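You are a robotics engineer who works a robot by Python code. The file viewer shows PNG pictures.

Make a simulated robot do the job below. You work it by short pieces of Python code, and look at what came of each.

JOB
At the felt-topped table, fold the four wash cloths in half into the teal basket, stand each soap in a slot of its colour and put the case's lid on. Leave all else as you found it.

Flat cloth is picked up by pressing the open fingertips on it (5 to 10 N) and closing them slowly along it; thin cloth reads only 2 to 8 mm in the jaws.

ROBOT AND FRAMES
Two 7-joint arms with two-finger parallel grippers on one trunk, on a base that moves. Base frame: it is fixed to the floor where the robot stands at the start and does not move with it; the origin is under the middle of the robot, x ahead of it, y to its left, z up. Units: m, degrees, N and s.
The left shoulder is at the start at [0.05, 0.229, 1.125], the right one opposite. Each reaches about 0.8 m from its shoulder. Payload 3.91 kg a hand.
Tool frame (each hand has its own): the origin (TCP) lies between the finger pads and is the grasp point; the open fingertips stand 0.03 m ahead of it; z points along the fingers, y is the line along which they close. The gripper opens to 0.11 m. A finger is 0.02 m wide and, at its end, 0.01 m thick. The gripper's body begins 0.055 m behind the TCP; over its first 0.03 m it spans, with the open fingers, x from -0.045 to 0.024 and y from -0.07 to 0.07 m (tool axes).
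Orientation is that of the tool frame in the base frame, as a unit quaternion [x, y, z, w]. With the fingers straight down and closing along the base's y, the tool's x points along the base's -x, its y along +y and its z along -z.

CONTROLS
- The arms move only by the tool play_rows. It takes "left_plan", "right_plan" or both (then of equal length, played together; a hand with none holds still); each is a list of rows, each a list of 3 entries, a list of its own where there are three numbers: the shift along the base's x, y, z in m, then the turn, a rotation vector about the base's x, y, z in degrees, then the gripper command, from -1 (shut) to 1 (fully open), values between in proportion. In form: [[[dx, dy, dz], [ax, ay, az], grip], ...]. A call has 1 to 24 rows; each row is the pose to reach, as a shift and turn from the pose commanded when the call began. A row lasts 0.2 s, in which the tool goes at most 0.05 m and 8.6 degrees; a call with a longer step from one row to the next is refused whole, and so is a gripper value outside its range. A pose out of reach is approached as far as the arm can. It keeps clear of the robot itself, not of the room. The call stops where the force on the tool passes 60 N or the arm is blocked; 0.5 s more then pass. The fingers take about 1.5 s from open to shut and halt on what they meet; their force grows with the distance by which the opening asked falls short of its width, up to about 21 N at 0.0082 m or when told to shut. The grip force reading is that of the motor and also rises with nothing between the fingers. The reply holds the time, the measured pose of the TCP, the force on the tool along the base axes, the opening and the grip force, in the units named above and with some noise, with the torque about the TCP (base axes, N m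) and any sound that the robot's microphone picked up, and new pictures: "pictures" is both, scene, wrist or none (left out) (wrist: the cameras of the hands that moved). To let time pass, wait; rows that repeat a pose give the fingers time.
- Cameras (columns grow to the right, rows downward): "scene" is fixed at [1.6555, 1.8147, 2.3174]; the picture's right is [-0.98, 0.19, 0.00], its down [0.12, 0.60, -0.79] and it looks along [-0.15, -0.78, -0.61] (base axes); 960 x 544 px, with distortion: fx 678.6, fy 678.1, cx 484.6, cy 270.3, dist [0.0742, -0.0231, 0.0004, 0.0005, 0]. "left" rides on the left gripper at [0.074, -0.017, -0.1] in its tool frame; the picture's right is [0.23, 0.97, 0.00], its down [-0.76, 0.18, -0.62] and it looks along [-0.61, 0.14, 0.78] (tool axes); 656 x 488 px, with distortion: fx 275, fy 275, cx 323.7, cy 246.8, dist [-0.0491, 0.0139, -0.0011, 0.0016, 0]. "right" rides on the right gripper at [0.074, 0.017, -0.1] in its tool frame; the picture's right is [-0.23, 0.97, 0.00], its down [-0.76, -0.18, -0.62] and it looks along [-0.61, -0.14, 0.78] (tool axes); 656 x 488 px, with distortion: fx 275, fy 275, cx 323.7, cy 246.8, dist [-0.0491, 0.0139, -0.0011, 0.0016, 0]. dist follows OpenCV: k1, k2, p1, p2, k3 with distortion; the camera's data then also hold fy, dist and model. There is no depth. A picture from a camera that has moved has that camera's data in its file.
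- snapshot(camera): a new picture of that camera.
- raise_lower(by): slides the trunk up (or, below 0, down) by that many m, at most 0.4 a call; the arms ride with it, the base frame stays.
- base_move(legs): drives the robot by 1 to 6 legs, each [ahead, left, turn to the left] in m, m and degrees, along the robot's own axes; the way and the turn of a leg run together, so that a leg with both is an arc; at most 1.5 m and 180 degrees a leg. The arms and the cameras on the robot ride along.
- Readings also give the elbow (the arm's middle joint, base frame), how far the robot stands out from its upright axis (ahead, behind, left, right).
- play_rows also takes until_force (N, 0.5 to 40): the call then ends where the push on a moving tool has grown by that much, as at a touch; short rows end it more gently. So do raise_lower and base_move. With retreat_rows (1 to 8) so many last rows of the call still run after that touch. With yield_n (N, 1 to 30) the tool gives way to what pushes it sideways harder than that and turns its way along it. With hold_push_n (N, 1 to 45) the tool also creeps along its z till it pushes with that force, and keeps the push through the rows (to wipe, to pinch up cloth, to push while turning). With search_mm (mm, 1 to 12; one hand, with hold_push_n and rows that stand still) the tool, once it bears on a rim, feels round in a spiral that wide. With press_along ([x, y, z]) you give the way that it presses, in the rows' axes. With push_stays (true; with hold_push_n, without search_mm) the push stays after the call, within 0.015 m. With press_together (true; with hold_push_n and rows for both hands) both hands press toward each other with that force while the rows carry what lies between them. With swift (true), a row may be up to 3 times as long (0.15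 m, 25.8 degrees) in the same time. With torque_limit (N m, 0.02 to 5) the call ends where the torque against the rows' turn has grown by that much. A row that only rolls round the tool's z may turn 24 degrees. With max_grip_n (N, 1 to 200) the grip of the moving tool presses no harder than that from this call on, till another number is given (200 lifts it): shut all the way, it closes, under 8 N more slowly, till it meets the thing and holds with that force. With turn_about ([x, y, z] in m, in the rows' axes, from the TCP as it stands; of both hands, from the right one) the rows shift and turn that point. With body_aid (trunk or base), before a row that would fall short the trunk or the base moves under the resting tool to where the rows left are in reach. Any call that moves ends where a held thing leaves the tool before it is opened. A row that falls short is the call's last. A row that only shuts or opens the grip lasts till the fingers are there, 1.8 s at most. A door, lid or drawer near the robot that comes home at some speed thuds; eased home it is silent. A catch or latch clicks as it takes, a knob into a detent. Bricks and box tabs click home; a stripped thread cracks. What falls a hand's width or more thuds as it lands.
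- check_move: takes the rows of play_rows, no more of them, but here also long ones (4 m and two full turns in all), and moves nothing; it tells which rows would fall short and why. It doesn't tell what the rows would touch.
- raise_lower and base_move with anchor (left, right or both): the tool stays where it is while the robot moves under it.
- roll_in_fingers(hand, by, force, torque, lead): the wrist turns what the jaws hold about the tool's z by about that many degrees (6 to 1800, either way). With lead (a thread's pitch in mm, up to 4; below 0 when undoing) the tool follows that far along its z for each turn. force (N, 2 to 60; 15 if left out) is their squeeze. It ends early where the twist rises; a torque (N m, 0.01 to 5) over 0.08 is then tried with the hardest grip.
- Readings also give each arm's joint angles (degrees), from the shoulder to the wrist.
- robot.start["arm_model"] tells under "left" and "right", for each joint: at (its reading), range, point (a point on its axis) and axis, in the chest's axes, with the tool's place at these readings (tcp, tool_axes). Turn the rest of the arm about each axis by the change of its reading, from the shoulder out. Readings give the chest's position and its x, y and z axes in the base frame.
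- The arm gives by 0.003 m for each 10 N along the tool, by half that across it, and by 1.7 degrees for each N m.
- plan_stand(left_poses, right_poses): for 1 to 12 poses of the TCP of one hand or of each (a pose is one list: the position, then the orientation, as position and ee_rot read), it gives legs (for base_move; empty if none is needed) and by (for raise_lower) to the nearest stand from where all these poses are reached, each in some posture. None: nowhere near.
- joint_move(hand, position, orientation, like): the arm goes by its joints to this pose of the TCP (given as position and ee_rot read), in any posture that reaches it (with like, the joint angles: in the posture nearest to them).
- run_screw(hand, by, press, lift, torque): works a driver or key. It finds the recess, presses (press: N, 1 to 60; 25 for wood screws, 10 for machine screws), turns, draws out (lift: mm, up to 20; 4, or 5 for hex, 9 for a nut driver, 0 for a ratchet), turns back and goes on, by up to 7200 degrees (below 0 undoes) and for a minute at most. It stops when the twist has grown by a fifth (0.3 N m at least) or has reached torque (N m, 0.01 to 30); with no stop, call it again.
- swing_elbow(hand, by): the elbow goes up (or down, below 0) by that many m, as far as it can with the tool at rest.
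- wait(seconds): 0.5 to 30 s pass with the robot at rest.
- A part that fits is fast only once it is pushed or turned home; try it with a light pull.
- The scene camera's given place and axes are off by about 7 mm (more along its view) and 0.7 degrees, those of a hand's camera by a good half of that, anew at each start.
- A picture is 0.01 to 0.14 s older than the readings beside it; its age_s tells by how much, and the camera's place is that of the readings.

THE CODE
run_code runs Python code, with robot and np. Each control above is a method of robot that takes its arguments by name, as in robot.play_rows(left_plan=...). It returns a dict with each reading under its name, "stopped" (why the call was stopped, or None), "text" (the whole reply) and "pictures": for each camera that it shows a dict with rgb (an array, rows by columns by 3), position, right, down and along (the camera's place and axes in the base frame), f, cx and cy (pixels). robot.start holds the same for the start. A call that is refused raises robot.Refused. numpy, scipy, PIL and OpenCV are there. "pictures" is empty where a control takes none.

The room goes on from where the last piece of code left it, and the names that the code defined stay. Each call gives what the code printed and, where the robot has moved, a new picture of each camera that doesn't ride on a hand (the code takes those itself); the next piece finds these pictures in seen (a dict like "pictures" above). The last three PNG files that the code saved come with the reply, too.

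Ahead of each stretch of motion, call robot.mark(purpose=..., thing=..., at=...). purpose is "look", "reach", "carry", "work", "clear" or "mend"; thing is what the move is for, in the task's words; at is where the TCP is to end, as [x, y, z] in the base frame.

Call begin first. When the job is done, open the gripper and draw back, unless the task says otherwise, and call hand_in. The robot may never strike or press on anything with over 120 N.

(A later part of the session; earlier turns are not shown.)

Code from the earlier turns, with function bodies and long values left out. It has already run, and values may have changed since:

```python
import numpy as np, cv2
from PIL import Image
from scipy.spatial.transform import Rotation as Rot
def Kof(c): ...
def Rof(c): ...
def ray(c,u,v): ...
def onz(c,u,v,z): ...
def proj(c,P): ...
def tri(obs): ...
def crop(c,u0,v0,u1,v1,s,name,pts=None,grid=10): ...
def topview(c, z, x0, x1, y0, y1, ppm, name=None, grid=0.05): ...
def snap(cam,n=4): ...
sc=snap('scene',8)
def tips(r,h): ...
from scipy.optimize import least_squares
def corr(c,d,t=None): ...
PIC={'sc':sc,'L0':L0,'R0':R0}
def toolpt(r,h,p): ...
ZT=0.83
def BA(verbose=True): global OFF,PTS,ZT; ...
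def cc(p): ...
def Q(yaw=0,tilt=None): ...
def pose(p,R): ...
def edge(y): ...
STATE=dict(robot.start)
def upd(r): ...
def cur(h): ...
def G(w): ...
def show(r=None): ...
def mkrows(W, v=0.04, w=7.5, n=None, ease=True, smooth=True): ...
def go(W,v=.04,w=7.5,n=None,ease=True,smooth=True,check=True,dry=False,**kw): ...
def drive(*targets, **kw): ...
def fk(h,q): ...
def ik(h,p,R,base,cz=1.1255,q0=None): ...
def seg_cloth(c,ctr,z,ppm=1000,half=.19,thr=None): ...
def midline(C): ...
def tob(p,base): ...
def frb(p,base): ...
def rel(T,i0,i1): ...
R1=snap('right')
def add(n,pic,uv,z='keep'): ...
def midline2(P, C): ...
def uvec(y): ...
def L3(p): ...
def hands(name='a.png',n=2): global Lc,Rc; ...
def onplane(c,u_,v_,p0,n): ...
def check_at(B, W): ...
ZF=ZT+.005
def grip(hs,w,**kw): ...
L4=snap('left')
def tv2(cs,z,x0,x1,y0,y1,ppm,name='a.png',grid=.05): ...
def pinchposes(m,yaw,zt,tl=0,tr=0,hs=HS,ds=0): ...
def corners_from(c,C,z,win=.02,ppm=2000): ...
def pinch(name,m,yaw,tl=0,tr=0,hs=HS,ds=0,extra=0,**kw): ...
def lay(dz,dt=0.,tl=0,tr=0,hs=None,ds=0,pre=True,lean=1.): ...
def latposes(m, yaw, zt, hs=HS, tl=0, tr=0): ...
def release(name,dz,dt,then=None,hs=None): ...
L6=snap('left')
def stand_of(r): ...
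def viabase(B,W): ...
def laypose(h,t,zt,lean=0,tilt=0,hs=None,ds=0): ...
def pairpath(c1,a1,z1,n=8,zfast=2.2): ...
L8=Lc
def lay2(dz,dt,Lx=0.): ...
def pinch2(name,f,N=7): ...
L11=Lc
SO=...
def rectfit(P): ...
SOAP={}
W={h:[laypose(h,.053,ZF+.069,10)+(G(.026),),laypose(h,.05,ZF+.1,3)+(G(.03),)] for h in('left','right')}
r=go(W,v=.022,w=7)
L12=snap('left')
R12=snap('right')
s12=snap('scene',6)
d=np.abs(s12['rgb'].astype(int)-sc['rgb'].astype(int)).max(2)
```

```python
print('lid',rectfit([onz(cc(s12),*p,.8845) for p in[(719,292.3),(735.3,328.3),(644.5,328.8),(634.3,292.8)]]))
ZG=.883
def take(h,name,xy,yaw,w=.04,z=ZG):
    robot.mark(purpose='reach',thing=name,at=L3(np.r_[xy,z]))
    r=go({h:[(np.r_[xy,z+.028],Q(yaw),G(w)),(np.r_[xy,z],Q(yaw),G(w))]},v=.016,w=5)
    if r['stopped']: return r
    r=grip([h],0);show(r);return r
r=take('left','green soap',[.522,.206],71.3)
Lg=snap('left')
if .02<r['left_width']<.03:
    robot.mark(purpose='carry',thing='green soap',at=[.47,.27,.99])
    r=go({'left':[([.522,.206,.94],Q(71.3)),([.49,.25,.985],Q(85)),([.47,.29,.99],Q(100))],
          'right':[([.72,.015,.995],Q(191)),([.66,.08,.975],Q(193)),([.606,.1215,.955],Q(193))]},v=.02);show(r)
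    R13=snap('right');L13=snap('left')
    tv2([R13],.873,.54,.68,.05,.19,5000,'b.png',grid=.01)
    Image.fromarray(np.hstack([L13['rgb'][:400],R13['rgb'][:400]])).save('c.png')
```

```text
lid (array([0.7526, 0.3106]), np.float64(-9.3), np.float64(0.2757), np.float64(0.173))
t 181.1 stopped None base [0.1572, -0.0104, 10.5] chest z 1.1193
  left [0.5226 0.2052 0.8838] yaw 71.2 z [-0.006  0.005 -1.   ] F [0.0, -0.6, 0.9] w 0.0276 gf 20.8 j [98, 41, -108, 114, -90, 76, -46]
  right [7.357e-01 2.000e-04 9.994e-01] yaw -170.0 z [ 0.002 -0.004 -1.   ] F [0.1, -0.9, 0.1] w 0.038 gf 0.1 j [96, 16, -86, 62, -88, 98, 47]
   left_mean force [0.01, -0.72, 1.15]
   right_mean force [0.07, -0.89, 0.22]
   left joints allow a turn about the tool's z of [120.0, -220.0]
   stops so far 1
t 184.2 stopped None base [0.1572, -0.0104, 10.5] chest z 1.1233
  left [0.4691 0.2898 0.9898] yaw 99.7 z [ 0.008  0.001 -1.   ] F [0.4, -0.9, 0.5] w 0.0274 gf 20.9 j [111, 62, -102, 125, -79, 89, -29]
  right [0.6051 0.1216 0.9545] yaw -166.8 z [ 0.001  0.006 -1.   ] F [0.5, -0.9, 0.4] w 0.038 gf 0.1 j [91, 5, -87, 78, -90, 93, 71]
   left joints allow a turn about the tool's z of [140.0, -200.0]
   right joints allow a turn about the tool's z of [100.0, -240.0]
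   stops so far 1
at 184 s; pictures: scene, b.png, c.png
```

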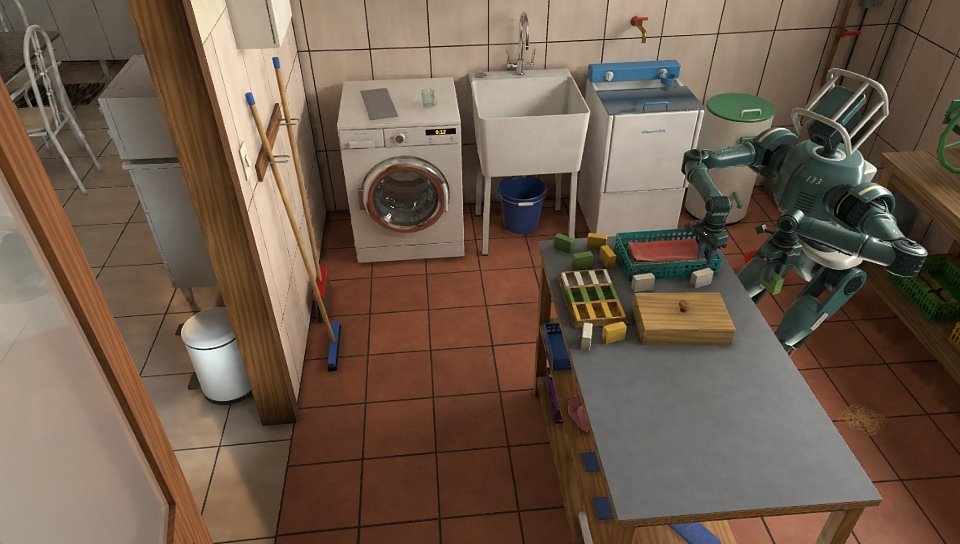

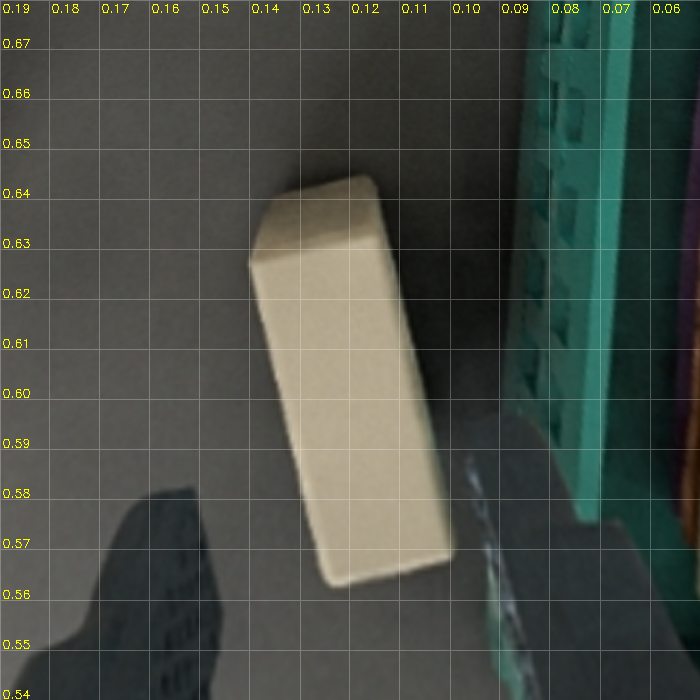

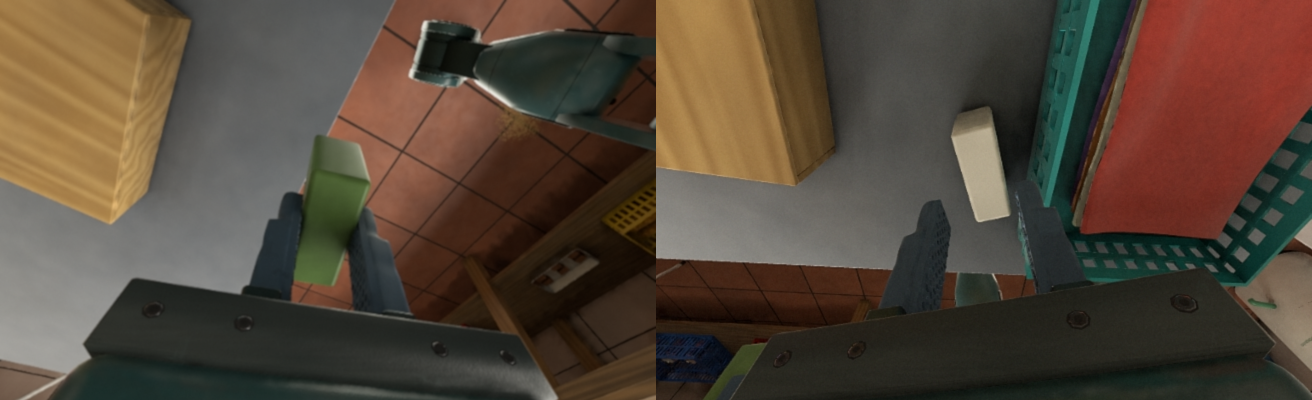

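```python
r=take('right','white soap',[.6025,.1213],192.7,w=.038)
if .02<r['right_width']<.03:
    b=STATE['robot x, y, heading']
    pc=frb([.40,-.13,.99],b)
    robot.mark(purpose='carry',thing='white soap',at=[.94,.055,.89])
    r=go({'right':[([.6025,.1218,.945],Q(192.7)),([.598,.09,.99],Q(210)),(pc,Q(280))]},v=.025);show(r)
# footprint check for the way round
OB={'table':np.array([PTS[k][:2] for k in('T1','T2','T4','T3')]),
    'bowl':np.array([onz(cc(sc),766,262,.08)[:2]+.15*uvec(a) for a in range(0,360,45)]),
    'machines':np.array([[-.6,-1.18],[1.9,-1.28],[1.9,-2],[-.6,-2]]),'broom':np.array([[1.93,-.45],[2.2,-.2],[2.2,-1.5],[1.93,-1.5]])}
print('bowl',onz(cc(sc),766,262,.08),'fronts',[onz(cc(sc),*uv,0).round(2).tolist() for uv in[(357,262),(464,257),(486,254),(720,224),(333,371)]])
def polyd(A,B):
    f=lambda P,Qq:min(-cv2.pointPolygonTest(Qq.astype(np.float32)*1000,(float(p[0]*1000),float(p[1]*1000)),True)/1000 for p in P)
    return min(f(A,B),f(B,A))
def arcs(start,targets,n=25):
    x,y,hd=start;out=[]
    for X,Y,H in targets:
        a=np.radians(hd);dth=np.radians(H-hd);Rm=np.array([[np.cos(a),-np.sin(a)],[np.sin(a),np.cos(a)]]);loc=Rm.T@[X-x,Y-y]
        Vf=lambda t:np.array([[np.sin(t),-(1-np.cos(t))],[1-np.cos(t),np.sin(t)]])/t if abs(t)>1e-6 else np.eye(2)
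        tw=np.linalg.solve(Vf(dth),loc)
        out.append([(*(np.array([x,y])+Rm@Vf(dth*f)@tw*f),hd+(H-hd)*f) for f in np.arange(1,n+1)/n]);x,y,hd=X,Y,H
    return out
def clear(start,targets):
    for leg in arcs(start,targets):
        ds={k:min(polyd(np.array([frb([a,b_,0],p)[:2] for a,b_ in[(.25,.29),(.25,-.29),(-.3,-.29),(-.3,.29)]]),v) for p in leg) for k,v in OB.items()}
        print(np.round(leg[-1],2),{k:round(v,3) for k,v in ds.items()})
b=STATE['robot x, y, heading']
for T_ in([(.12,-.35,20),(.77,-.72,88),(1.46,-.3,165),(1.41,.12,176)],[(.2,-.5,35),(1.42,-.5,148),(1.41,.12,176)],[(.15,-.42,28),(1.44,-.42,152),(1.41,.12,176)]): clear(b,T_);print()
```

```text
t 186.4 stopped None base [0.1572, -0.0104, 10.5] chest z 1.1233
  left [0.4695 0.2898 0.9895] yaw 99.7 z [ 0.008  0.001 -1.   ] F [0.4, -1.1, 0.3] w 0.0274 gf 20.9 j [111, 62, -102, 125, -79, 89, -29]
  right [0.6036 0.1212 0.8841] yaw -167.3 z [-0.004 -0.002 -1.   ] F [0.4, -1.3, 0.2] w 0.0276 gf 20.8 j [85, 4, -92, 77, -94, 87, 71]
   left_mean force [0.22, -0.93, 0.27]
   right_mean force [0.16, -1.09, 0.29]
   right joints allow a turn about the tool's z of [100.0, -240.0]
   stops so far 1
t 190.2 stopped None base [0.1572, -0.0104, 10.5] chest z 1.1233
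  left [0.4695 0.29   0.9894] yaw 99.7 z [ 0.007 -0.001 -1.   ] F [0.4, -0.7, 0.4] w 0.0274 gf 21.2 j [111, 62, -102, 125, -79, 89, -29]
  right [ 0.5737 -0.0651  0.9896] yaw -79.9 z [ 0.    -0.003 -1.   ] F [0.3, -0.9, -1.6] w 0.0274 gf 20.7 j [91, 39, -81, 113, -85, 99, -15]
   right joints allow a turn about the tool's z of [190.0, -150.0]
   stops so far 1
bowl [-0.34582721 -0.82934167  0.08      ] fronts [[1.84, -1.32, 0.0], [1.24, -1.26, 0.0], [1.11, -1.27, 0.0], [-0.34, -1.32, 0.0], [1.97, -0.49, 0.0]]
[ 0.12 -0.35 20.  ] {'table': -0.005, 'bowl': 0.163, 'machines': 0.476, 'broom': 1.476}
[ 0.77 -0.72 88.  ] {'table': 0.101, 'bowl': 0.179, 'machines': 0.148, 'broom': 0.861}
[  1.46  -0.3  165.  ] {'table': 0.109, 'bowl': 0.712, 'machines': 0.153, 'broom': 0.168}
[1.41e+00 1.20e-01 1.76e+02] {'table': 0.041, 'bowl': 1.38, 'machines': 0.631, 'broom': 0.197}

[ 0.2 -0.5 35. ] {'table': -0.006, 'bowl': 0.188, 'machines': 0.299, 'broom': 1.359}
[  1.42  -0.5  148.  ] {'table': 0.135, 'bowl': 0.148, 'machines': 0.063, 'broom': 0.108}
[1.41e+00 1.20e-01 1.76e+02] {'table': 0.041, 'bowl': 1.279, 'machines': 0.387, 'broom': 0.12}

[ 0.15 -0.42 28.  ] {'table': -0.005, 'bowl': 0.187, 'machines': 0.388, 'broom': 1.423}
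[  1.44  -0.42 152.  ] {'table': 0.12, 'bowl': 0.149, 'machines': 0.087, 'broom': 0.126}
[1.41e+00 1.20e-01 1.76e+02] {'table': 0.041, 'bowl': 1.316, 'machines': 0.474, 'broom': 0.157}
at 190 s; pictures: scene
```

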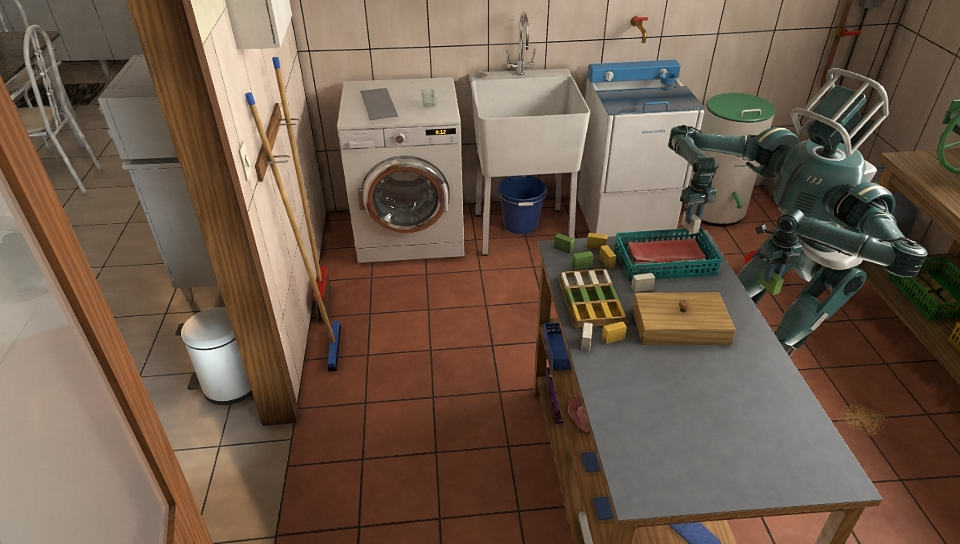

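```python
T_=[(.09,-.38,26),(1.45,-.38,148),(1.39,.12,176)]
clear(b,T_)
legs=arcs(b,T_)
print([round(min(polyd(np.array([frb([a,b_,0],p)[:2] for a,b_ in[(.25,.29),(.25,-.29),(-.3,-.29),(-.3,.29)]]),OB['table']) for p in[q]),3) for q in legs[0][::2]])
```

```text
[ 0.09 -0.38 26.  ] {'table': -0.004, 'bowl': 0.147, 'machines': 0.429, 'broom': 1.488}
[  1.45  -0.38 148.  ] {'table': 0.132, 'bowl': 0.141, 'machines': 0.105, 'broom': 0.12}
[1.39e+00 1.20e-01 1.76e+02] {'table': 0.021, 'bowl': 1.331, 'machines': 0.503, 'broom': 0.156}
[-0.004, 0.007, 0.017, 0.028, 0.039, 0.051, 0.063, 0.076, 0.089, 0.103, 0.117, 0.131, 0.146]
at 190 s; pictures: none, as the robot has not moved
```

```python
robot.mark(purpose='carry',thing='green soap and white soap',at=[.99,.14,.99])
r=drive((.09,-.38,26),(1.45,-.38,148),(1.395,.12,176));show(r);print(r['stands out'])
L14=snap('left');R14=snap('right');Image.fromarray(np.hstack([L14['rgb'][:400],R14['rgb'][:400]])).save('c.png')
s14=snap('scene',4);crop(s14,530,215,770,360,5,'b.png',grid=10)
```

```text
legs [[-0.18, -0.331, 15.5], [0.087, -1.653, 122.0], [0.209, -0.463, 28.0]]
Traceback (most recent call last):
  File "code46", line 3, in <module>
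    r=drive((.09,-.38,26),(1.45,-.38,148),(1.395,.12,176));show(r);print(r['stands out'])
  File "code9", line 73, in drive
    return upd(robot.base_move(legs=legs,**kw))
               ~~~~~~~~~~~~~~~^^^^^^^^^^^^^^^^
Refused: -1.6532223142914828 is not a number from -1.5 to 1.5
at 190 s; pictures: none, as the robot has not moved
```

```python
mid=arcs(b,T_,2)[1][0];print(mid)
r=drive((.09,-.38,26),mid,(1.45,-.38,148),(1.395,.12,176));show(r);print(r['stands out'])
L14=snap('left');R14=snap('right');Image.fromarray(np.hstack([L14['rgb'][:400],R14['rgb'][:400]])).save('c.png')
s14=snap('scene',4);crop(s14,530,215,770,360,5,'b.png',grid=10)
```

```text
(np.float64(0.7699999999999999), np.float64(-0.7805506111659747), np.float64(87.0))
legs [[-0.18, -0.331, 15.5], [0.043, -0.827, 61.0], [0.043, -0.827, 61.0], [0.209, -0.463, 28.0]]
t 212.4 stopped None base [1.4238, 0.1156, 173.3] chest z 1.1232
  left [ 1.0365 -0.0781  0.9894] yaw -97.6 z [-0.008  0.003 -1.   ] F [-0.4, 0.9, 0.4] w 0.0274 gf 20.5 j [111, 62, -102, 125, -79, 89, -29]
  right [1.0428 0.2921 0.9895] yaw 82.7 z [-0.003  0.    -1.   ] F [0.2, 0.7, -0.9] w 0.0274 gf 20.9 j [91, 39, -81, 113, -85, 99, -15]
   stops so far 1
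   cut short leg 2, 3
[0.46, 0.3, 0.56, 0.47]
at 212 s; pictures: scene, c.png, b.png
```

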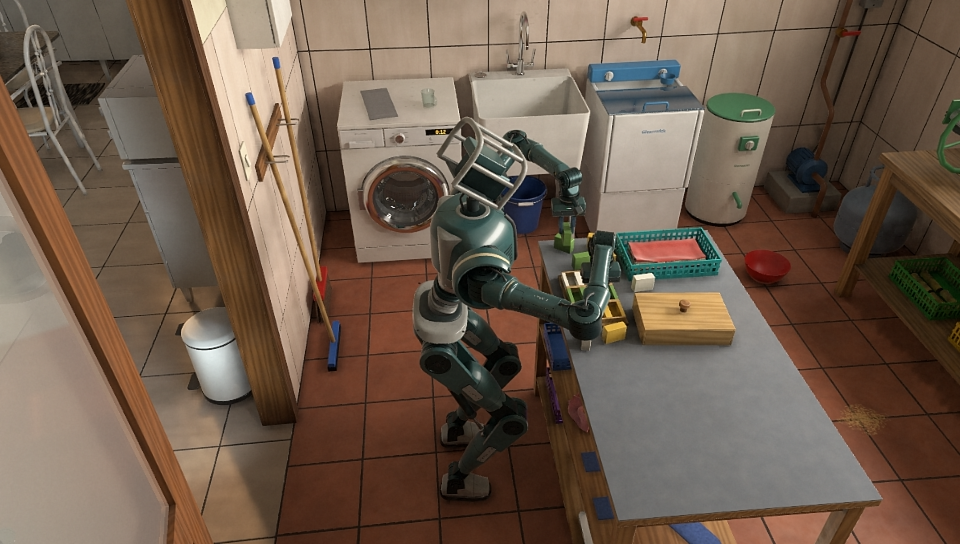

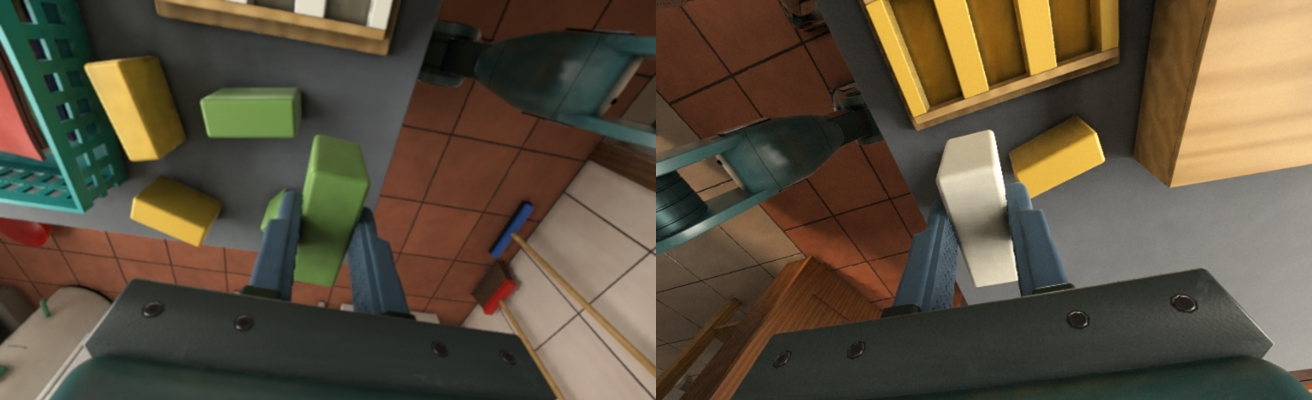

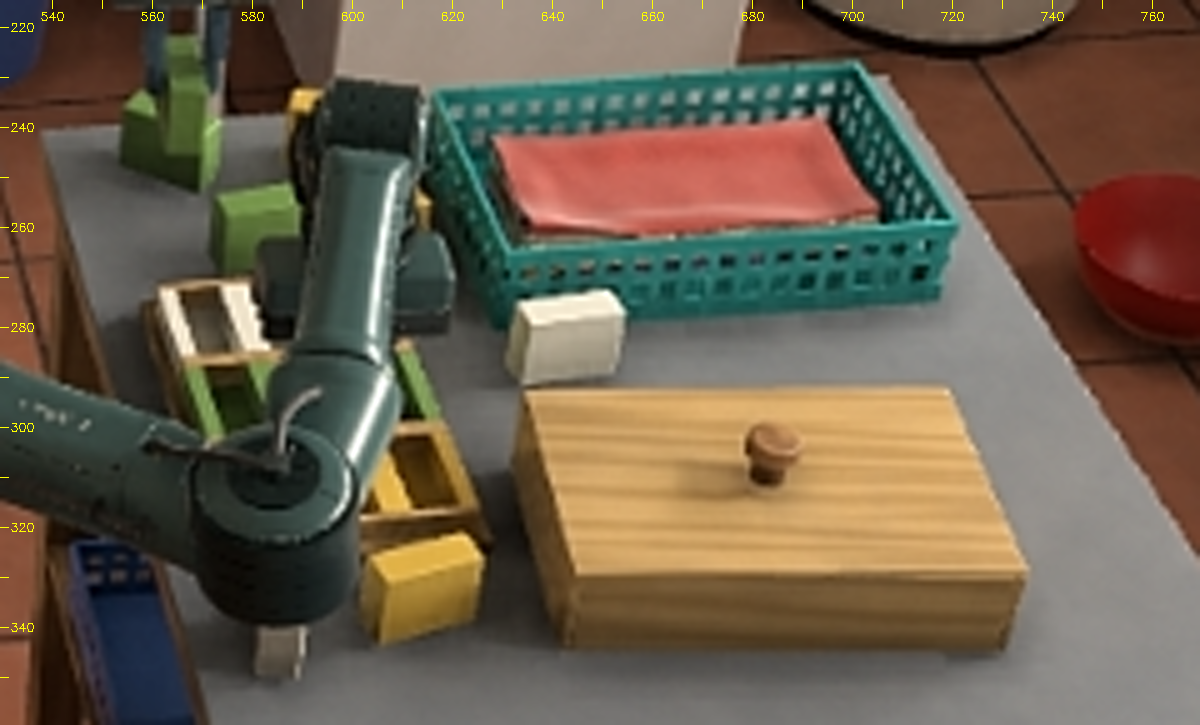

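```python
CASE=dict(c=np.array([.9954,.1405]),yaw=-3.6,px=.0527,py=.0825,sx=.033,sy=.076,z=.85)
def slot(col,i,C=None):
    C=C or CASE;u=uvec(C['yaw']);n=np.array([-u[1],u[0]])
    return C['c']+u*C['px']*i+n*C['py']*{'W':-1,'G':0,'Y':1}[col]
tv2([R14],.85,.88,1.11,.17,.31,4500,'a.png',grid=.01)
p=slot('G',-1)
robot.mark(purpose='carry',thing='green soap',at=L3(np.r_[p,.89]))
r=go({'left':[([.99,.04,.985],Q(-95)),(np.r_[p,.955],Q(-93.6))],'right':[([1.04,.34,.99],Q(84)),([1.03,.37,.99],Q(86.4))]},v=.03);show(r)
L15=snap('left');Image.fromarray(L15['rgb']).save('c.png')
tv2([L15],.85,.88,1.11,.0,.29,4200,'b.png',grid=.01)
```

```text
t 214.9 stopped None base [1.4237, 0.1157, 173.3] chest z 1.1243
  left [0.9434 0.1446 0.9544] yaw -94.0 z [ 0.003 -0.003 -1.   ] F [0.3, 1.1, 0.6] w 0.0274 gf 20.6 j [100, 16, -101, 85, -79, 84, -20]
  right [1.0297 0.3707 0.9901] yaw 86.4 z [-0.001 -0.001 -1.   ] F [0.2, 0.5, -1.3] w 0.0274 gf 21.3 j [90, 50, -80, 111, -86, 100, -32]
   left joints allow a turn about the tool's z of [150.0, -210.0]
   right joints allow a turn about the tool's z of [200.0, -140.0]
   stops so far 1
at 215 s; pictures: scene, a.png, c.png, b.png
```

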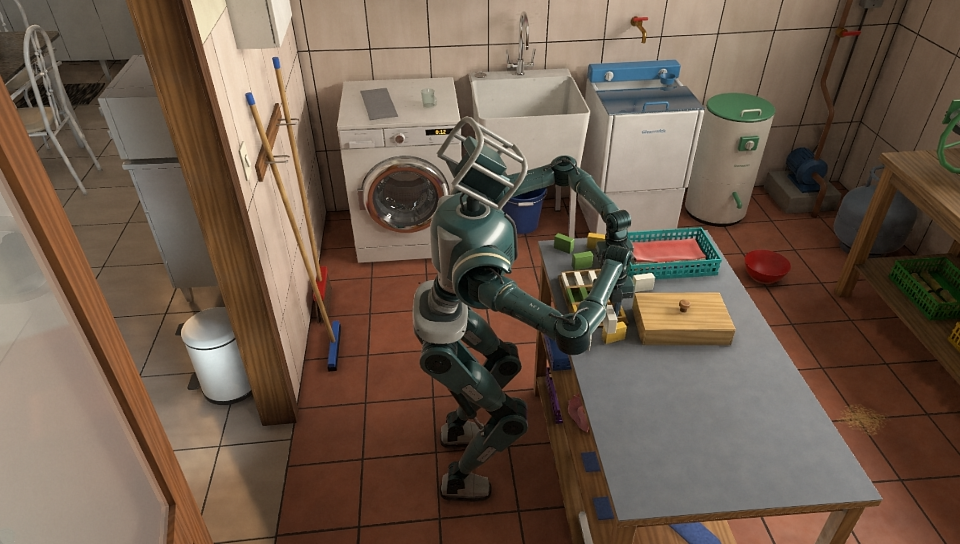

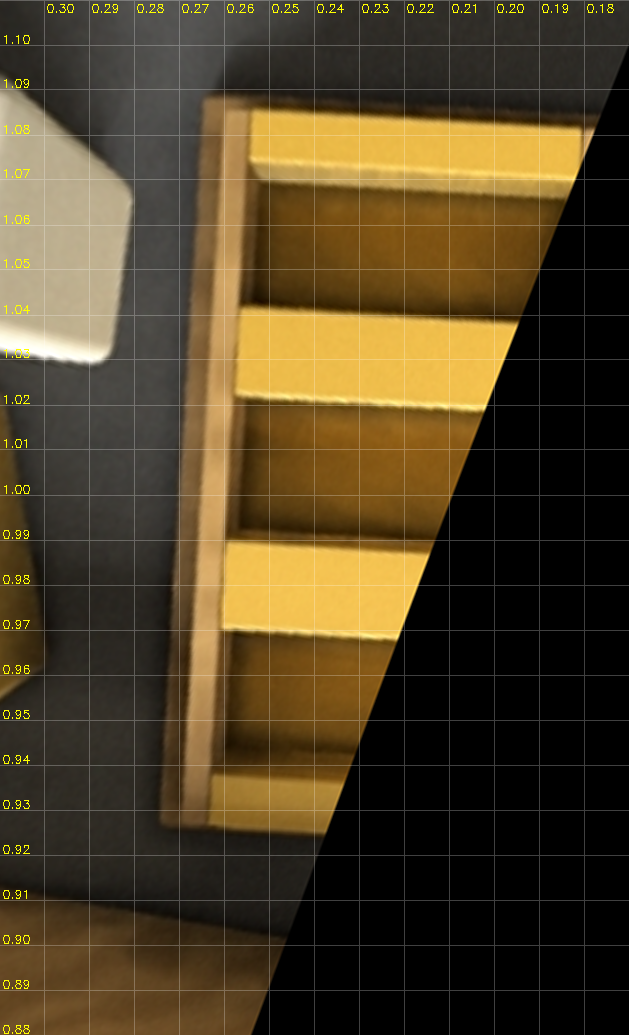

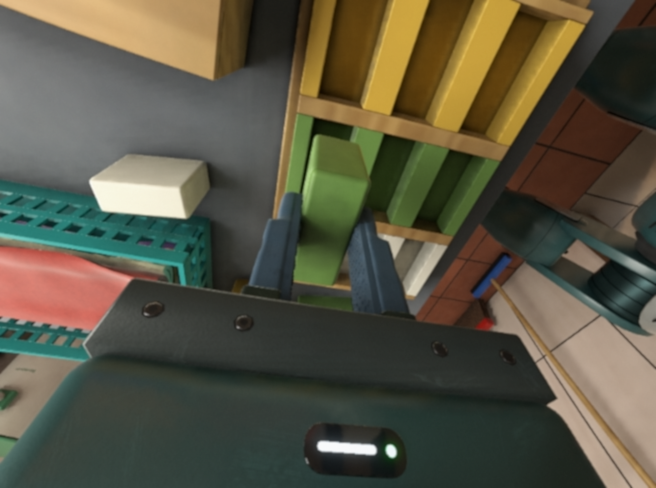

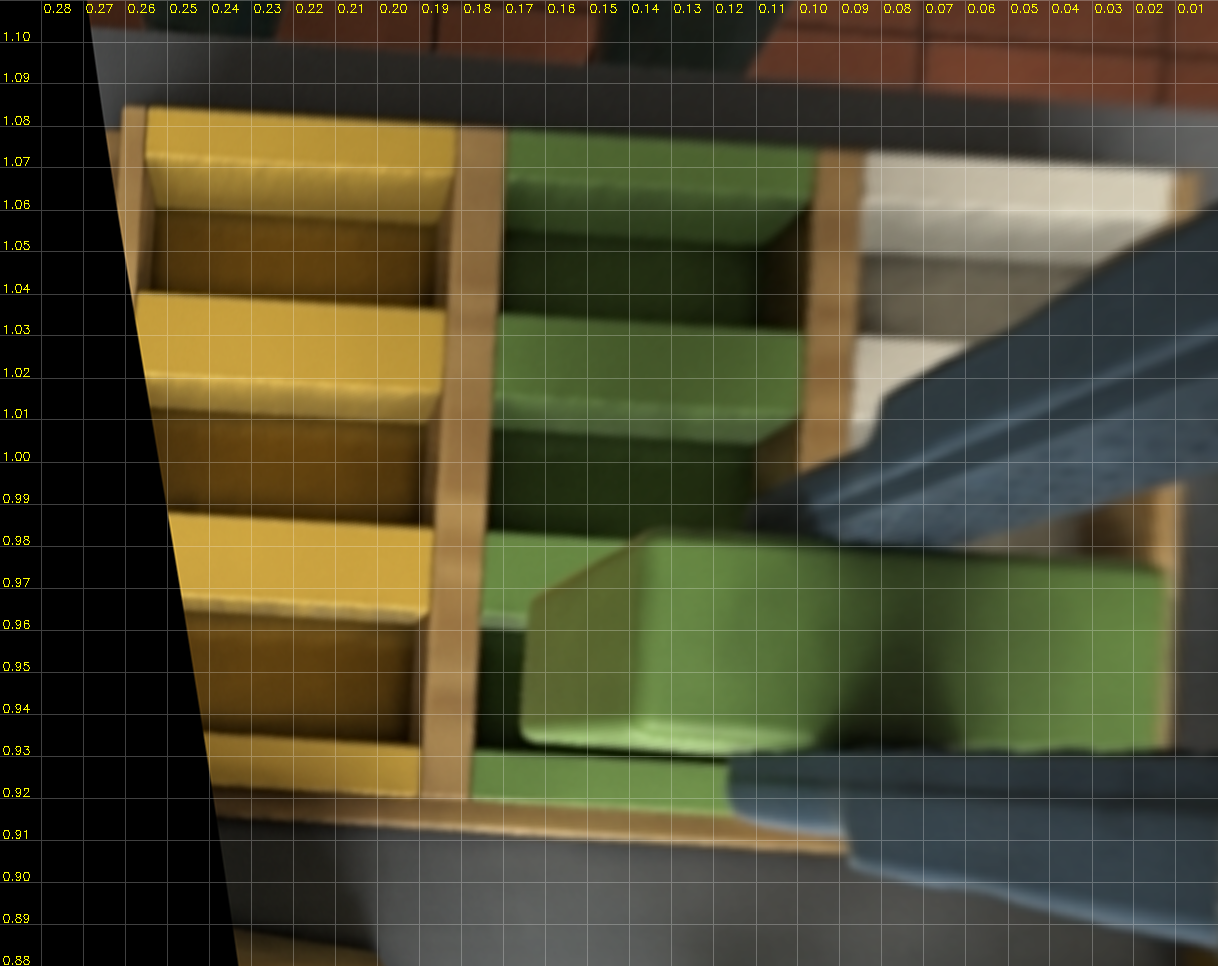

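```python
from scipy.ndimage import map_coordinates, gaussian_filter
CASE.update(c=np.array([.9975,.137]),yaw=-3.4,px=.0518,py=.0858,sx=.0322,sy=.0738)
def case_edges(C):
    E=[]
    for j in(-1,0,1):
        y0=j*C['py']
        for i in(-1,0,1):
            for s in(-1,1): E.append(((i*C['px']+s*C['sx']/2,y0-.03),(i*C['px']+s*C['sx']/2,y0+.03)))
        for s in(-1,1):
            E.append(((s*.0795,y0-.03),(s*.0795,y0+.03)))
            for xa,xb in[(-.077,-.07),(-.033,-.019),(.019,.033),(.07,.077)]: E.append(((xa,y0+s*C['sy']/2),(xb,y0+s*C['sy']/2)))
    return E
def edge_fit(pic,E,c0,yaw0,z,rng=.003,step=.002,mask=None,freez=False,verbose=True,minw=3):
    c=cc(pic);im=gaussian_filter(pic['rgb'].astype(float),(.7,.7,0))
    S=[];Nn=[]
    for a,b in E:
        a=np.array(a);b=np.array(b);L=np.linalg.norm(b-a);d=(b-a)/L
        for t in np.arange(step/2,L,step): S.append(a+d*t);Nn.append([-d[1],d[0]])
    S=np.array(S);Nn=np.array(Nn);x=np.array([*c0,yaw0,1.])
    def W(x,P): 
        a=np.radians(x[2]);Rm=np.array([[np.cos(a),-np.sin(a)],[np.sin(a),np.cos(a)]]);return (P*x[3])@Rm.T+x[:2],Rm
    for it,rg in enumerate([rng,rng*.7,.0015,.0012]):
        P,Rm=W(x,S);N=Nn@Rm.T;ts=np.arange(-rg-.0004,rg+.00041,.0001)
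        X=P[:,None]+N[:,None]*ts[None,:,None];uv=proj(c,np.c_[X.reshape(-1,2),np.full(X.shape[0]*X.shape[1],z)]).reshape(len(P),-1,2)
        ok=(uv[...,0].min(1)>2)&(uv[...,0].max(1)<im.shape[1]-3)&(uv[...,1].min(1)>2)&(uv[...,1].max(1)<im.shape[0]-3)
        if mask is not None:
            mid=uv[:,len(ts)//2];ok&=~mask[np.clip(mid[:,1].astype(int),0,im.shape[0]-1),np.clip(mid[:,0].astype(int),0,im.shape[1]-1)]
        v=np.stack([map_coordinates(im[...,k],[uv[...,1],uv[...,0]],order=1) for k in range(3)],-1)
        g=np.linalg.norm(v[:,8:]-v[:,:-8],axis=2);k=g.argmax(1);gm=g.max(1);ok&=(k>0)&(k<g.shape[1]-1)&(gm>minw)
        Xo=P+N*ts[4:-4][k][:,None];wt=np.minimum(gm/15,1)[ok]
        def f(y):
            y=np.r_[y[:3],y[3] if freez else 1.];return ((W(y,S[ok])[0]-Xo[ok])*N[ok]).sum(1)*wt*1000
        s=least_squares(f,x,loss='cauchy',f_scale=.4);x=s.x.copy()
        if not freez: x[3]=1
    if verbose: print('fit',x[:2].round(4),'yaw %.2f'%x[2],'scale %.4f'%x[3],'n',ok.sum(),'med res mm %.2f'%np.median(np.abs(s.fun)))
    return x
def handmask(h,soap=True):
    m=np.zeros((488,656),np.uint8)
    P=np.array([(0,380),(85,345),(133,275),(235,280),(262,212),(283,186),(300,186),(310,130),(365,135),(378,200),(395,240),(425,315),(520,328),(656,480),(656,488),(0,488)])
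    if h=='right': P=P*[-1,1]+[648,-4]
    cv2.fillPoly(m,[P.astype(np.int32)],1);return m>0
for nm,pc in(('L14',L14),('L15',L15),('R14',R14)):
    print(nm);edge_fit(pc,case_edges(CASE),CASE['c'],CASE['yaw'],.85,mask=handmask(pc['name']),freez=True)
edge_fit(sc,case_edges(CASE),[.9954,.139],CASE['yaw'],.85,rng=.005,freez=True)
def toolcam(h):
    # calibrated camera in the tool frame
    p=snap(h,3);c=cc(p);P,R=cur(h);Ri=R.inv();o=dict(c)
    o['position']=Ri.apply(c['position']-P)
    for k in('right','down','along'): o[k]=Ri.apply(c[k])
    return o
TC={h:toolcam(h) for h in('left','right')}
out=[]
for h in('left','right'):
    for zt in(.0645,.0105):
        topview(TC[h],zt,-.05,.05,-.025,.025,7000,'a.png',grid=.005);out.append(np.array(Image.open('a.png')))
Image.fromarray(np.hstack(out)).save('a.png')
```

```text
L14
fit [0.8931 0.3564] yaw -3.77 scale 2.7171 n 3 med res mm 0.02
L15
fit [0.997 0.137] yaw -3.51 scale 1.0053 n 453 med res mm 0.29
R14
fit [0.9985 0.1355] yaw -3.41 scale 1.0046 n 180 med res mm 0.11
fit [0.9955 0.1393] yaw -3.38 scale 1.0030 n 649 med res mm 0.38
at 215 s; pictures: a.png
```

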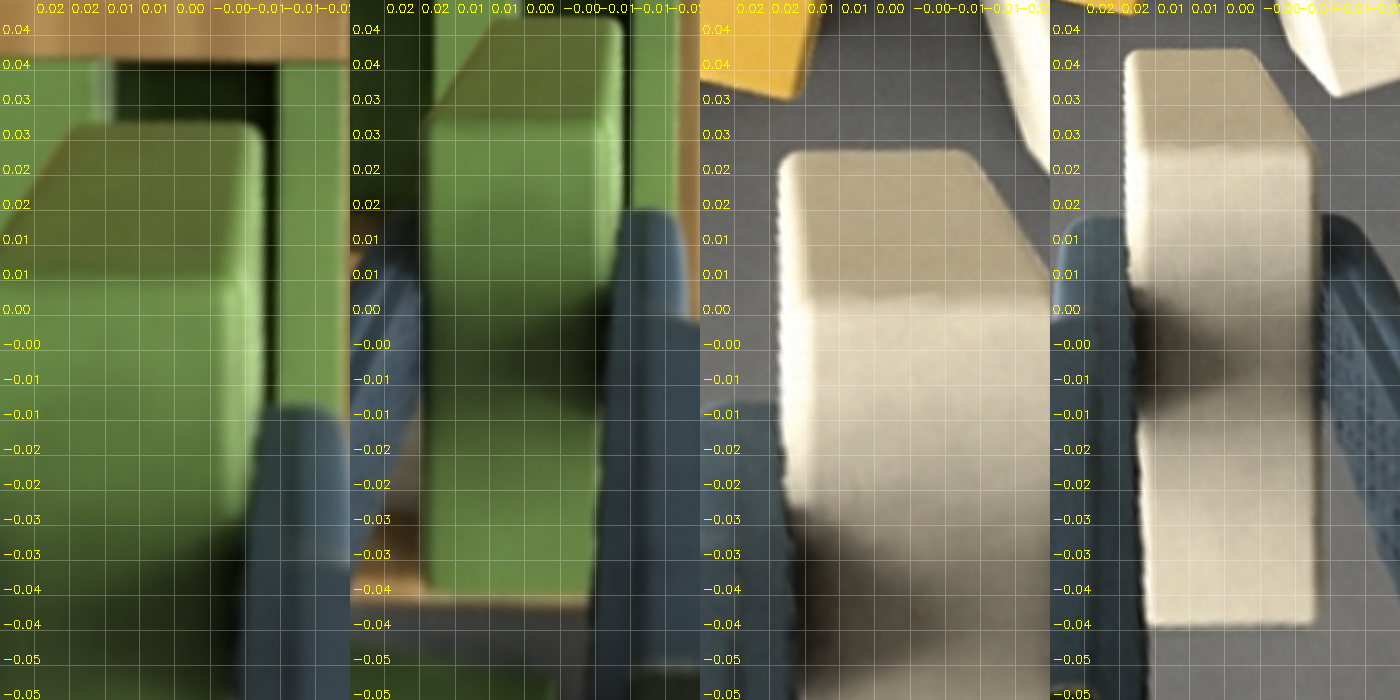

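```python
CASE.update(px=.0520,py=.0861,sx=.0323,sy=.074)
INH={'left':np.array([-.0013,.0012]),'right':np.array([-.0052,-.0003])}
def fitcase(h,pic=None):
    pic=pic or snap(h,3)
    x=edge_fit(pic,case_edges(CASE),CASE['c'],CASE['yaw'],CASE['z'],mask=handmask(h))
    C=dict(CASE);C['c']=x[:2];C['yaw']=x[2];return C,pic
def slotpose(h,col,i,z,C=None):
    C=C or CASE;R=Q(-3.45+(-90 if h=='left' else 90))
    return np.r_[slot(col,i,C)-R.apply(np.r_[INH[h],0])[:2],z],R
def insert(h,name,col,i,C):
    p,R=slotpose(h,col,i,.9205,C)
    robot.mark(purpose='carry',thing=name,at=L3(np.r_[p[:2],.89]))
    r=go({h:[(p+[0,0,.012],R),(p,R)]},v=.014)
    C2,pic=fitcase(h);p2,R=slotpose(h,col,i,.9205,C2);e=p2[:2]-cur(h)[0][:2];print('off mm',(e*1000).round(1))
    if np.abs(e).max()>.004: return None,pic
    r=go({h:[(np.r_[p2[:2],.917],R),(np.r_[p2[:2],.883],R)]},v=.006,ease=False,until_force=4);show(r)
    return r,pic
C,_=fitcase('left',L15)
r,pic=insert('left','green soap','G',-1,C)
tv2([pic],.85,.91,1.02,.09,.22,6000,'b.png',grid=.01)
Lc=snap('left');Image.fromarray(Lc['rgb']).save('c.png')
```

```text
fit [0.9972 0.1371] yaw -3.37 scale 1.0000 n 441 med res mm 0.32
fit [0.9969 0.137 ] yaw -3.36 scale 1.0000 n 452 med res mm 0.30
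off mm [ 0.2 -0.1]
STOPPED stopped in row 6 (left hand): the force on the tool changed by as much as was asked; the commanded pose now lies on the row's line, as far along as the tool got
t 217.9 stopped stopped in row 6 (left hand): the force on the tool changed by as much as was asked; the commanded pose now lies on the row's line, as far along as the tool got base [1.4237, 0.1158, 173.3] chest z 1.1226
  left [0.9437 0.1415 0.8962] yaw -93.6 z [-0.004  0.002 -1.   ] F [-0.2, 0.3, 0.2] w 0.0274 gf 21.1 j [96, 16, -105, 85, -83, 77, -19]
  right [1.0299 0.3705 0.9901] yaw 86.4 z [-0.001 -0.001 -1.   ] F [-0.1, 0.5, -1.0] w 0.0274 gf 20.9 j [90, 50, -79, 111, -86, 100, -32]
   left joints allow a turn about the tool's z of [150.0, -190.0]
   stops so far 1
   stopped in row 6 (left hand) the force on the tool changed by as much as was asked; the commanded pose now lies on the row's line, as far along as the tool got
at 218 s; pictures: scene, b.png, c.png
```

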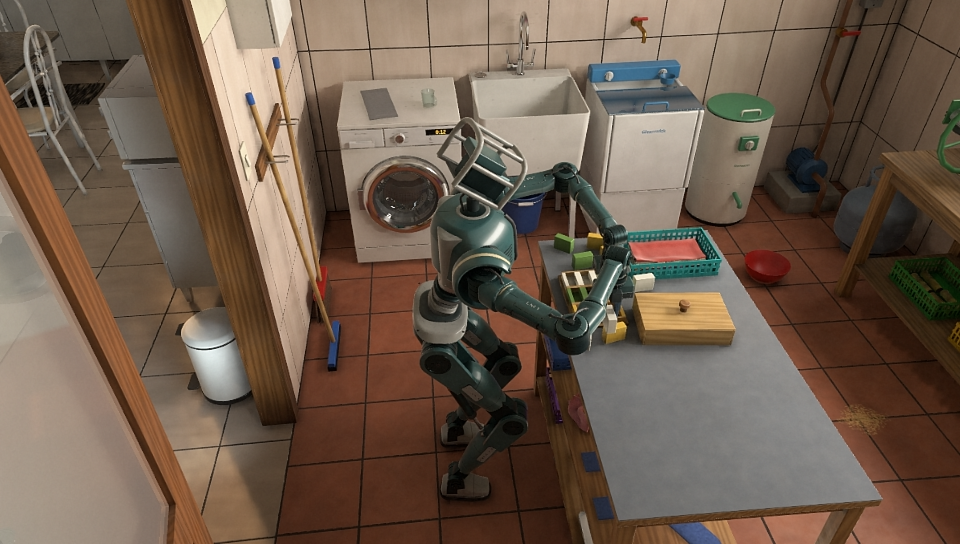

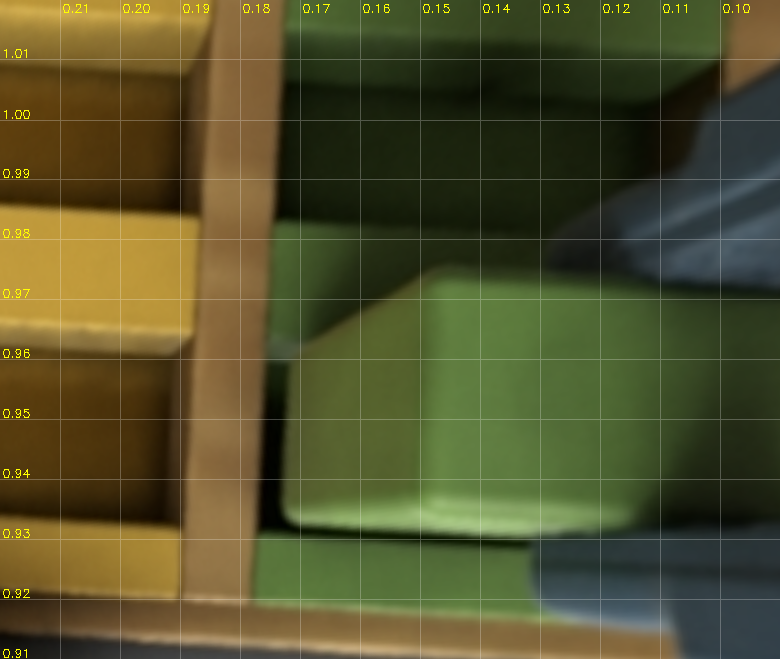

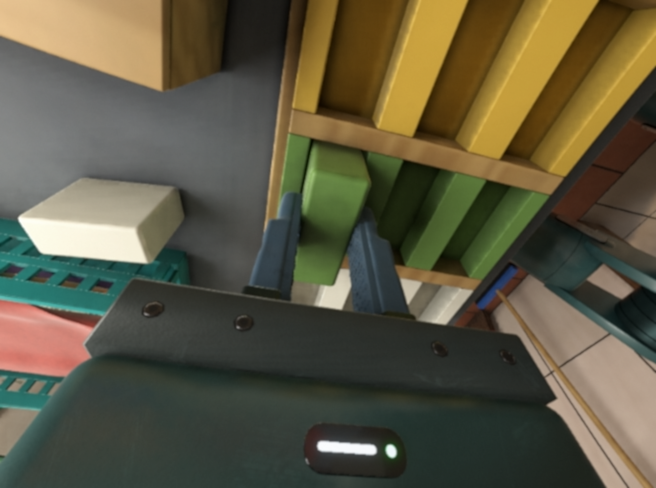

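```python
from scipy.optimize import minimize
from scipy.spatial import ConvexHull
_sp=np.array([[np.cos(a)*np.cos(e),np.sin(a)*np.cos(e),np.sin(e)] for a in np.radians(np.arange(0,360,45)) for e in np.radians([-60,-20,20,60])]+[[0,0,1],[0,0,-1]])
def boxpts(x,zb=None,dims=(.068,.028,.054),r=.002):
    zb=ZT if zb is None else zb
    P=np.array([[a*(dims[0]/2-r),b*(dims[1]/2-r),dims[2]/2+c*(dims[2]/2-r)] for a in(-1,1) for b in(-1,1) for c in(-1,1)])
    P=(P[:,None]+r*_sp[None]).reshape(-1,3)
    return Rot.from_euler('z',x[2],degrees=True).apply(P)+[x[0],x[1],zb]
def fitsoap(pic,c0,yaw0,name=None,rng=.006,zb=None):
    c=cc(pic);mask=handmask(pic['name']) if pic['name']!='scene' else np.zeros(pic['rgb'].shape[:2],bool)
    if pic['name']!='scene':
        mask=np.zeros((488,656),np.uint8);P=np.array([(0,380),(85,345),(133,275),(215,280),(250,212),(268,182),(298,184),(285,300),(362,305),(352,225),(362,200),(385,205),(415,250),(445,315),(520,328),(656,480),(656,488),(0,488)])
        if pic['name']=='right': P=P*[-1,1]+[648,-6]
        cv2.fillPoly(mask,[P.astype(np.int32)],1);mask=mask>0
    im=gaussian_filter(np.sqrt(pic['rgb'].astype(float))*16,(.8,.8,0))
    def hull(x):
        uv=proj(c,boxpts(x,zb));H=uv[ConvexHull(uv).vertices];H=np.vstack([H,H[:1]]);s=np.r_[0,np.cumsum(np.linalg.norm(np.diff(H,axis=0),axis=1))]
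        t=np.linspace(0,s[-1],160,endpoint=False);k=np.searchsorted(s,t,'right')-1;d=(H[k+1]-H[k])/(s[k+1]-s[k])[:,None]
        return H[k]+d*(t-s[k])[:,None],np.c_[d[:,1],-d[:,0]]
    def score(x,dl):
        p,n=hull(x);ok=(p[:,0]>3)&(p[:,0]<im.shape[1]-4)&(p[:,1]>3)&(p[:,1]<im.shape[0]-4)
        ok[ok]&=~mask[p[ok,1].astype(int),p[ok,0].astype(int)];p=p[ok];n=n[ok]
        if len(p)<20: return 0
        a=np.stack([map_coordinates(im[...,k],(p+dl*n).T[::-1],order=1)-map_coordinates(im[...,k],(p-dl*n).T[::-1],order=1) for k in range(3)],1)
        return -np.mean(np.sqrt(np.linalg.norm(a,axis=1)))
    g=np.arange(-rng,rng+1e-6,.0015)
    best=min(((score([c0[0]+a,c0[1]+b_,yaw0+t],2.5),a,b_,t) for a in g for b_ in g for t in(-4,0,4)))
    x0=np.array([best[1]*1000,best[2]*1000,best[3]]);F=lambda y:[c0[0]+y[0]/1000,c0[1]+y[1]/1000,yaw0+y[2]]
    s=minimize(lambda y:score(F(y),1.3),x0,method='Nelder-Mead',options=dict(initial_simplex=np.vstack([x0,x0+np.diag([.8,.8,1.5])]),xatol=.03,fatol=1e-3))
    x=np.array(F(s.x));print('soap',x[:2].round(4),'yaw %.1f'%x[2],'moved mm',s.x.round(1),'score %.1f'%-s.fun)
    if name:
        o=cv2.resize(pic['rgb'][:400],None,fx=1.5,fy=1.5).copy()
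        for q in hull(x)[0]: cv2.circle(o,(int((q[0]+.5)*1.5),int((q[1]+.5)*1.5)),1,(255,0,255),-1)
        Image.fromarray(o).save(name)
    return x
for k in('G2','Y2','Y1'): 
    x=fitsoap(L14,SOAP[k][0],SOAP[k][1]);SOAP[k]=(x[:2],x[2])
x=fitsoap(L15,SOAP['W1'][0],SOAP['W1'][1]);SOAP['W1']=(x[:2],x[2])
def letgo(h,name):
    robot.mark(purpose='clear',thing=name,at=L3(cur(h)[0]+[0,0,.05]))
    return grip([h],.036)
letgo('left','green soap')
p0=cur('left')[0];s=SOAP['G2']
pr_,Rr=slotpose('right','W',-1,.96)
robot.mark(purpose='reach',thing='green soap',at=L3(np.r_[s[0],ZG]))
r=go({'left':[(np.r_[p0[:2],.925],None,G(.036)),([p0[0]+.003,p0[1]-.03,.958],Q(-100),G(.04)),(np.r_[s[0],.95],Q(s[1]-180),G(.044))],
      'right':[(None,),([1.025,.36,.99],),([.985,.24,.985],)]},v=.03);show(r)
Lc=snap('left');x=fitsoap(Lc,s[0],s[1],'a.png')
```

```text
soap [ 0.9758 -0.0523] yaw 5.3 moved mm [ 2.8 -3.  -2.7] score 7.4
soap [ 0.8814 -0.0569] yaw -80.3 moved mm [ 2.4 -0.5 -0.3] score 8.9
soap [ 0.8903 -0.1549] yaw -25.5 moved mm [ 3.5 -1.4 -2.8] score 6.3
soap [0.8067 0.104 ] yaw 2.1 moved mm [ 1.7 -3.4  0.4] score 8.4
t 221.7 stopped None base [1.4237, 0.1158, 173.3] chest z 1.1226
  left [ 0.9753 -0.0512  0.9497] yaw -174.6 z [-0.004 -0.01  -1.   ] F [0.4, -0.8, -1.1] w 0.0423 gf 0.0 j [101, 52, -101, 111, -85, 86, -110]
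  right [0.9853 0.2398 0.9851] yaw 86.4 z [-0.    -0.003 -1.   ] F [0.2, 0.9, -1.2] w 0.0274 gf 20.7 j [90, 26, -81, 97, -88, 99, -22]
   left joints allow a turn about the tool's z of [60.0, -280.0]
   right joints allow a turn about the tool's z of [190.0, -150.0]
   stops so far 1
soap [ 0.9758 -0.0537] yaw 5.0 moved mm [-0.1 -1.4 -0.3] score 8.0
at 222 s; pictures: scene, a.png
```

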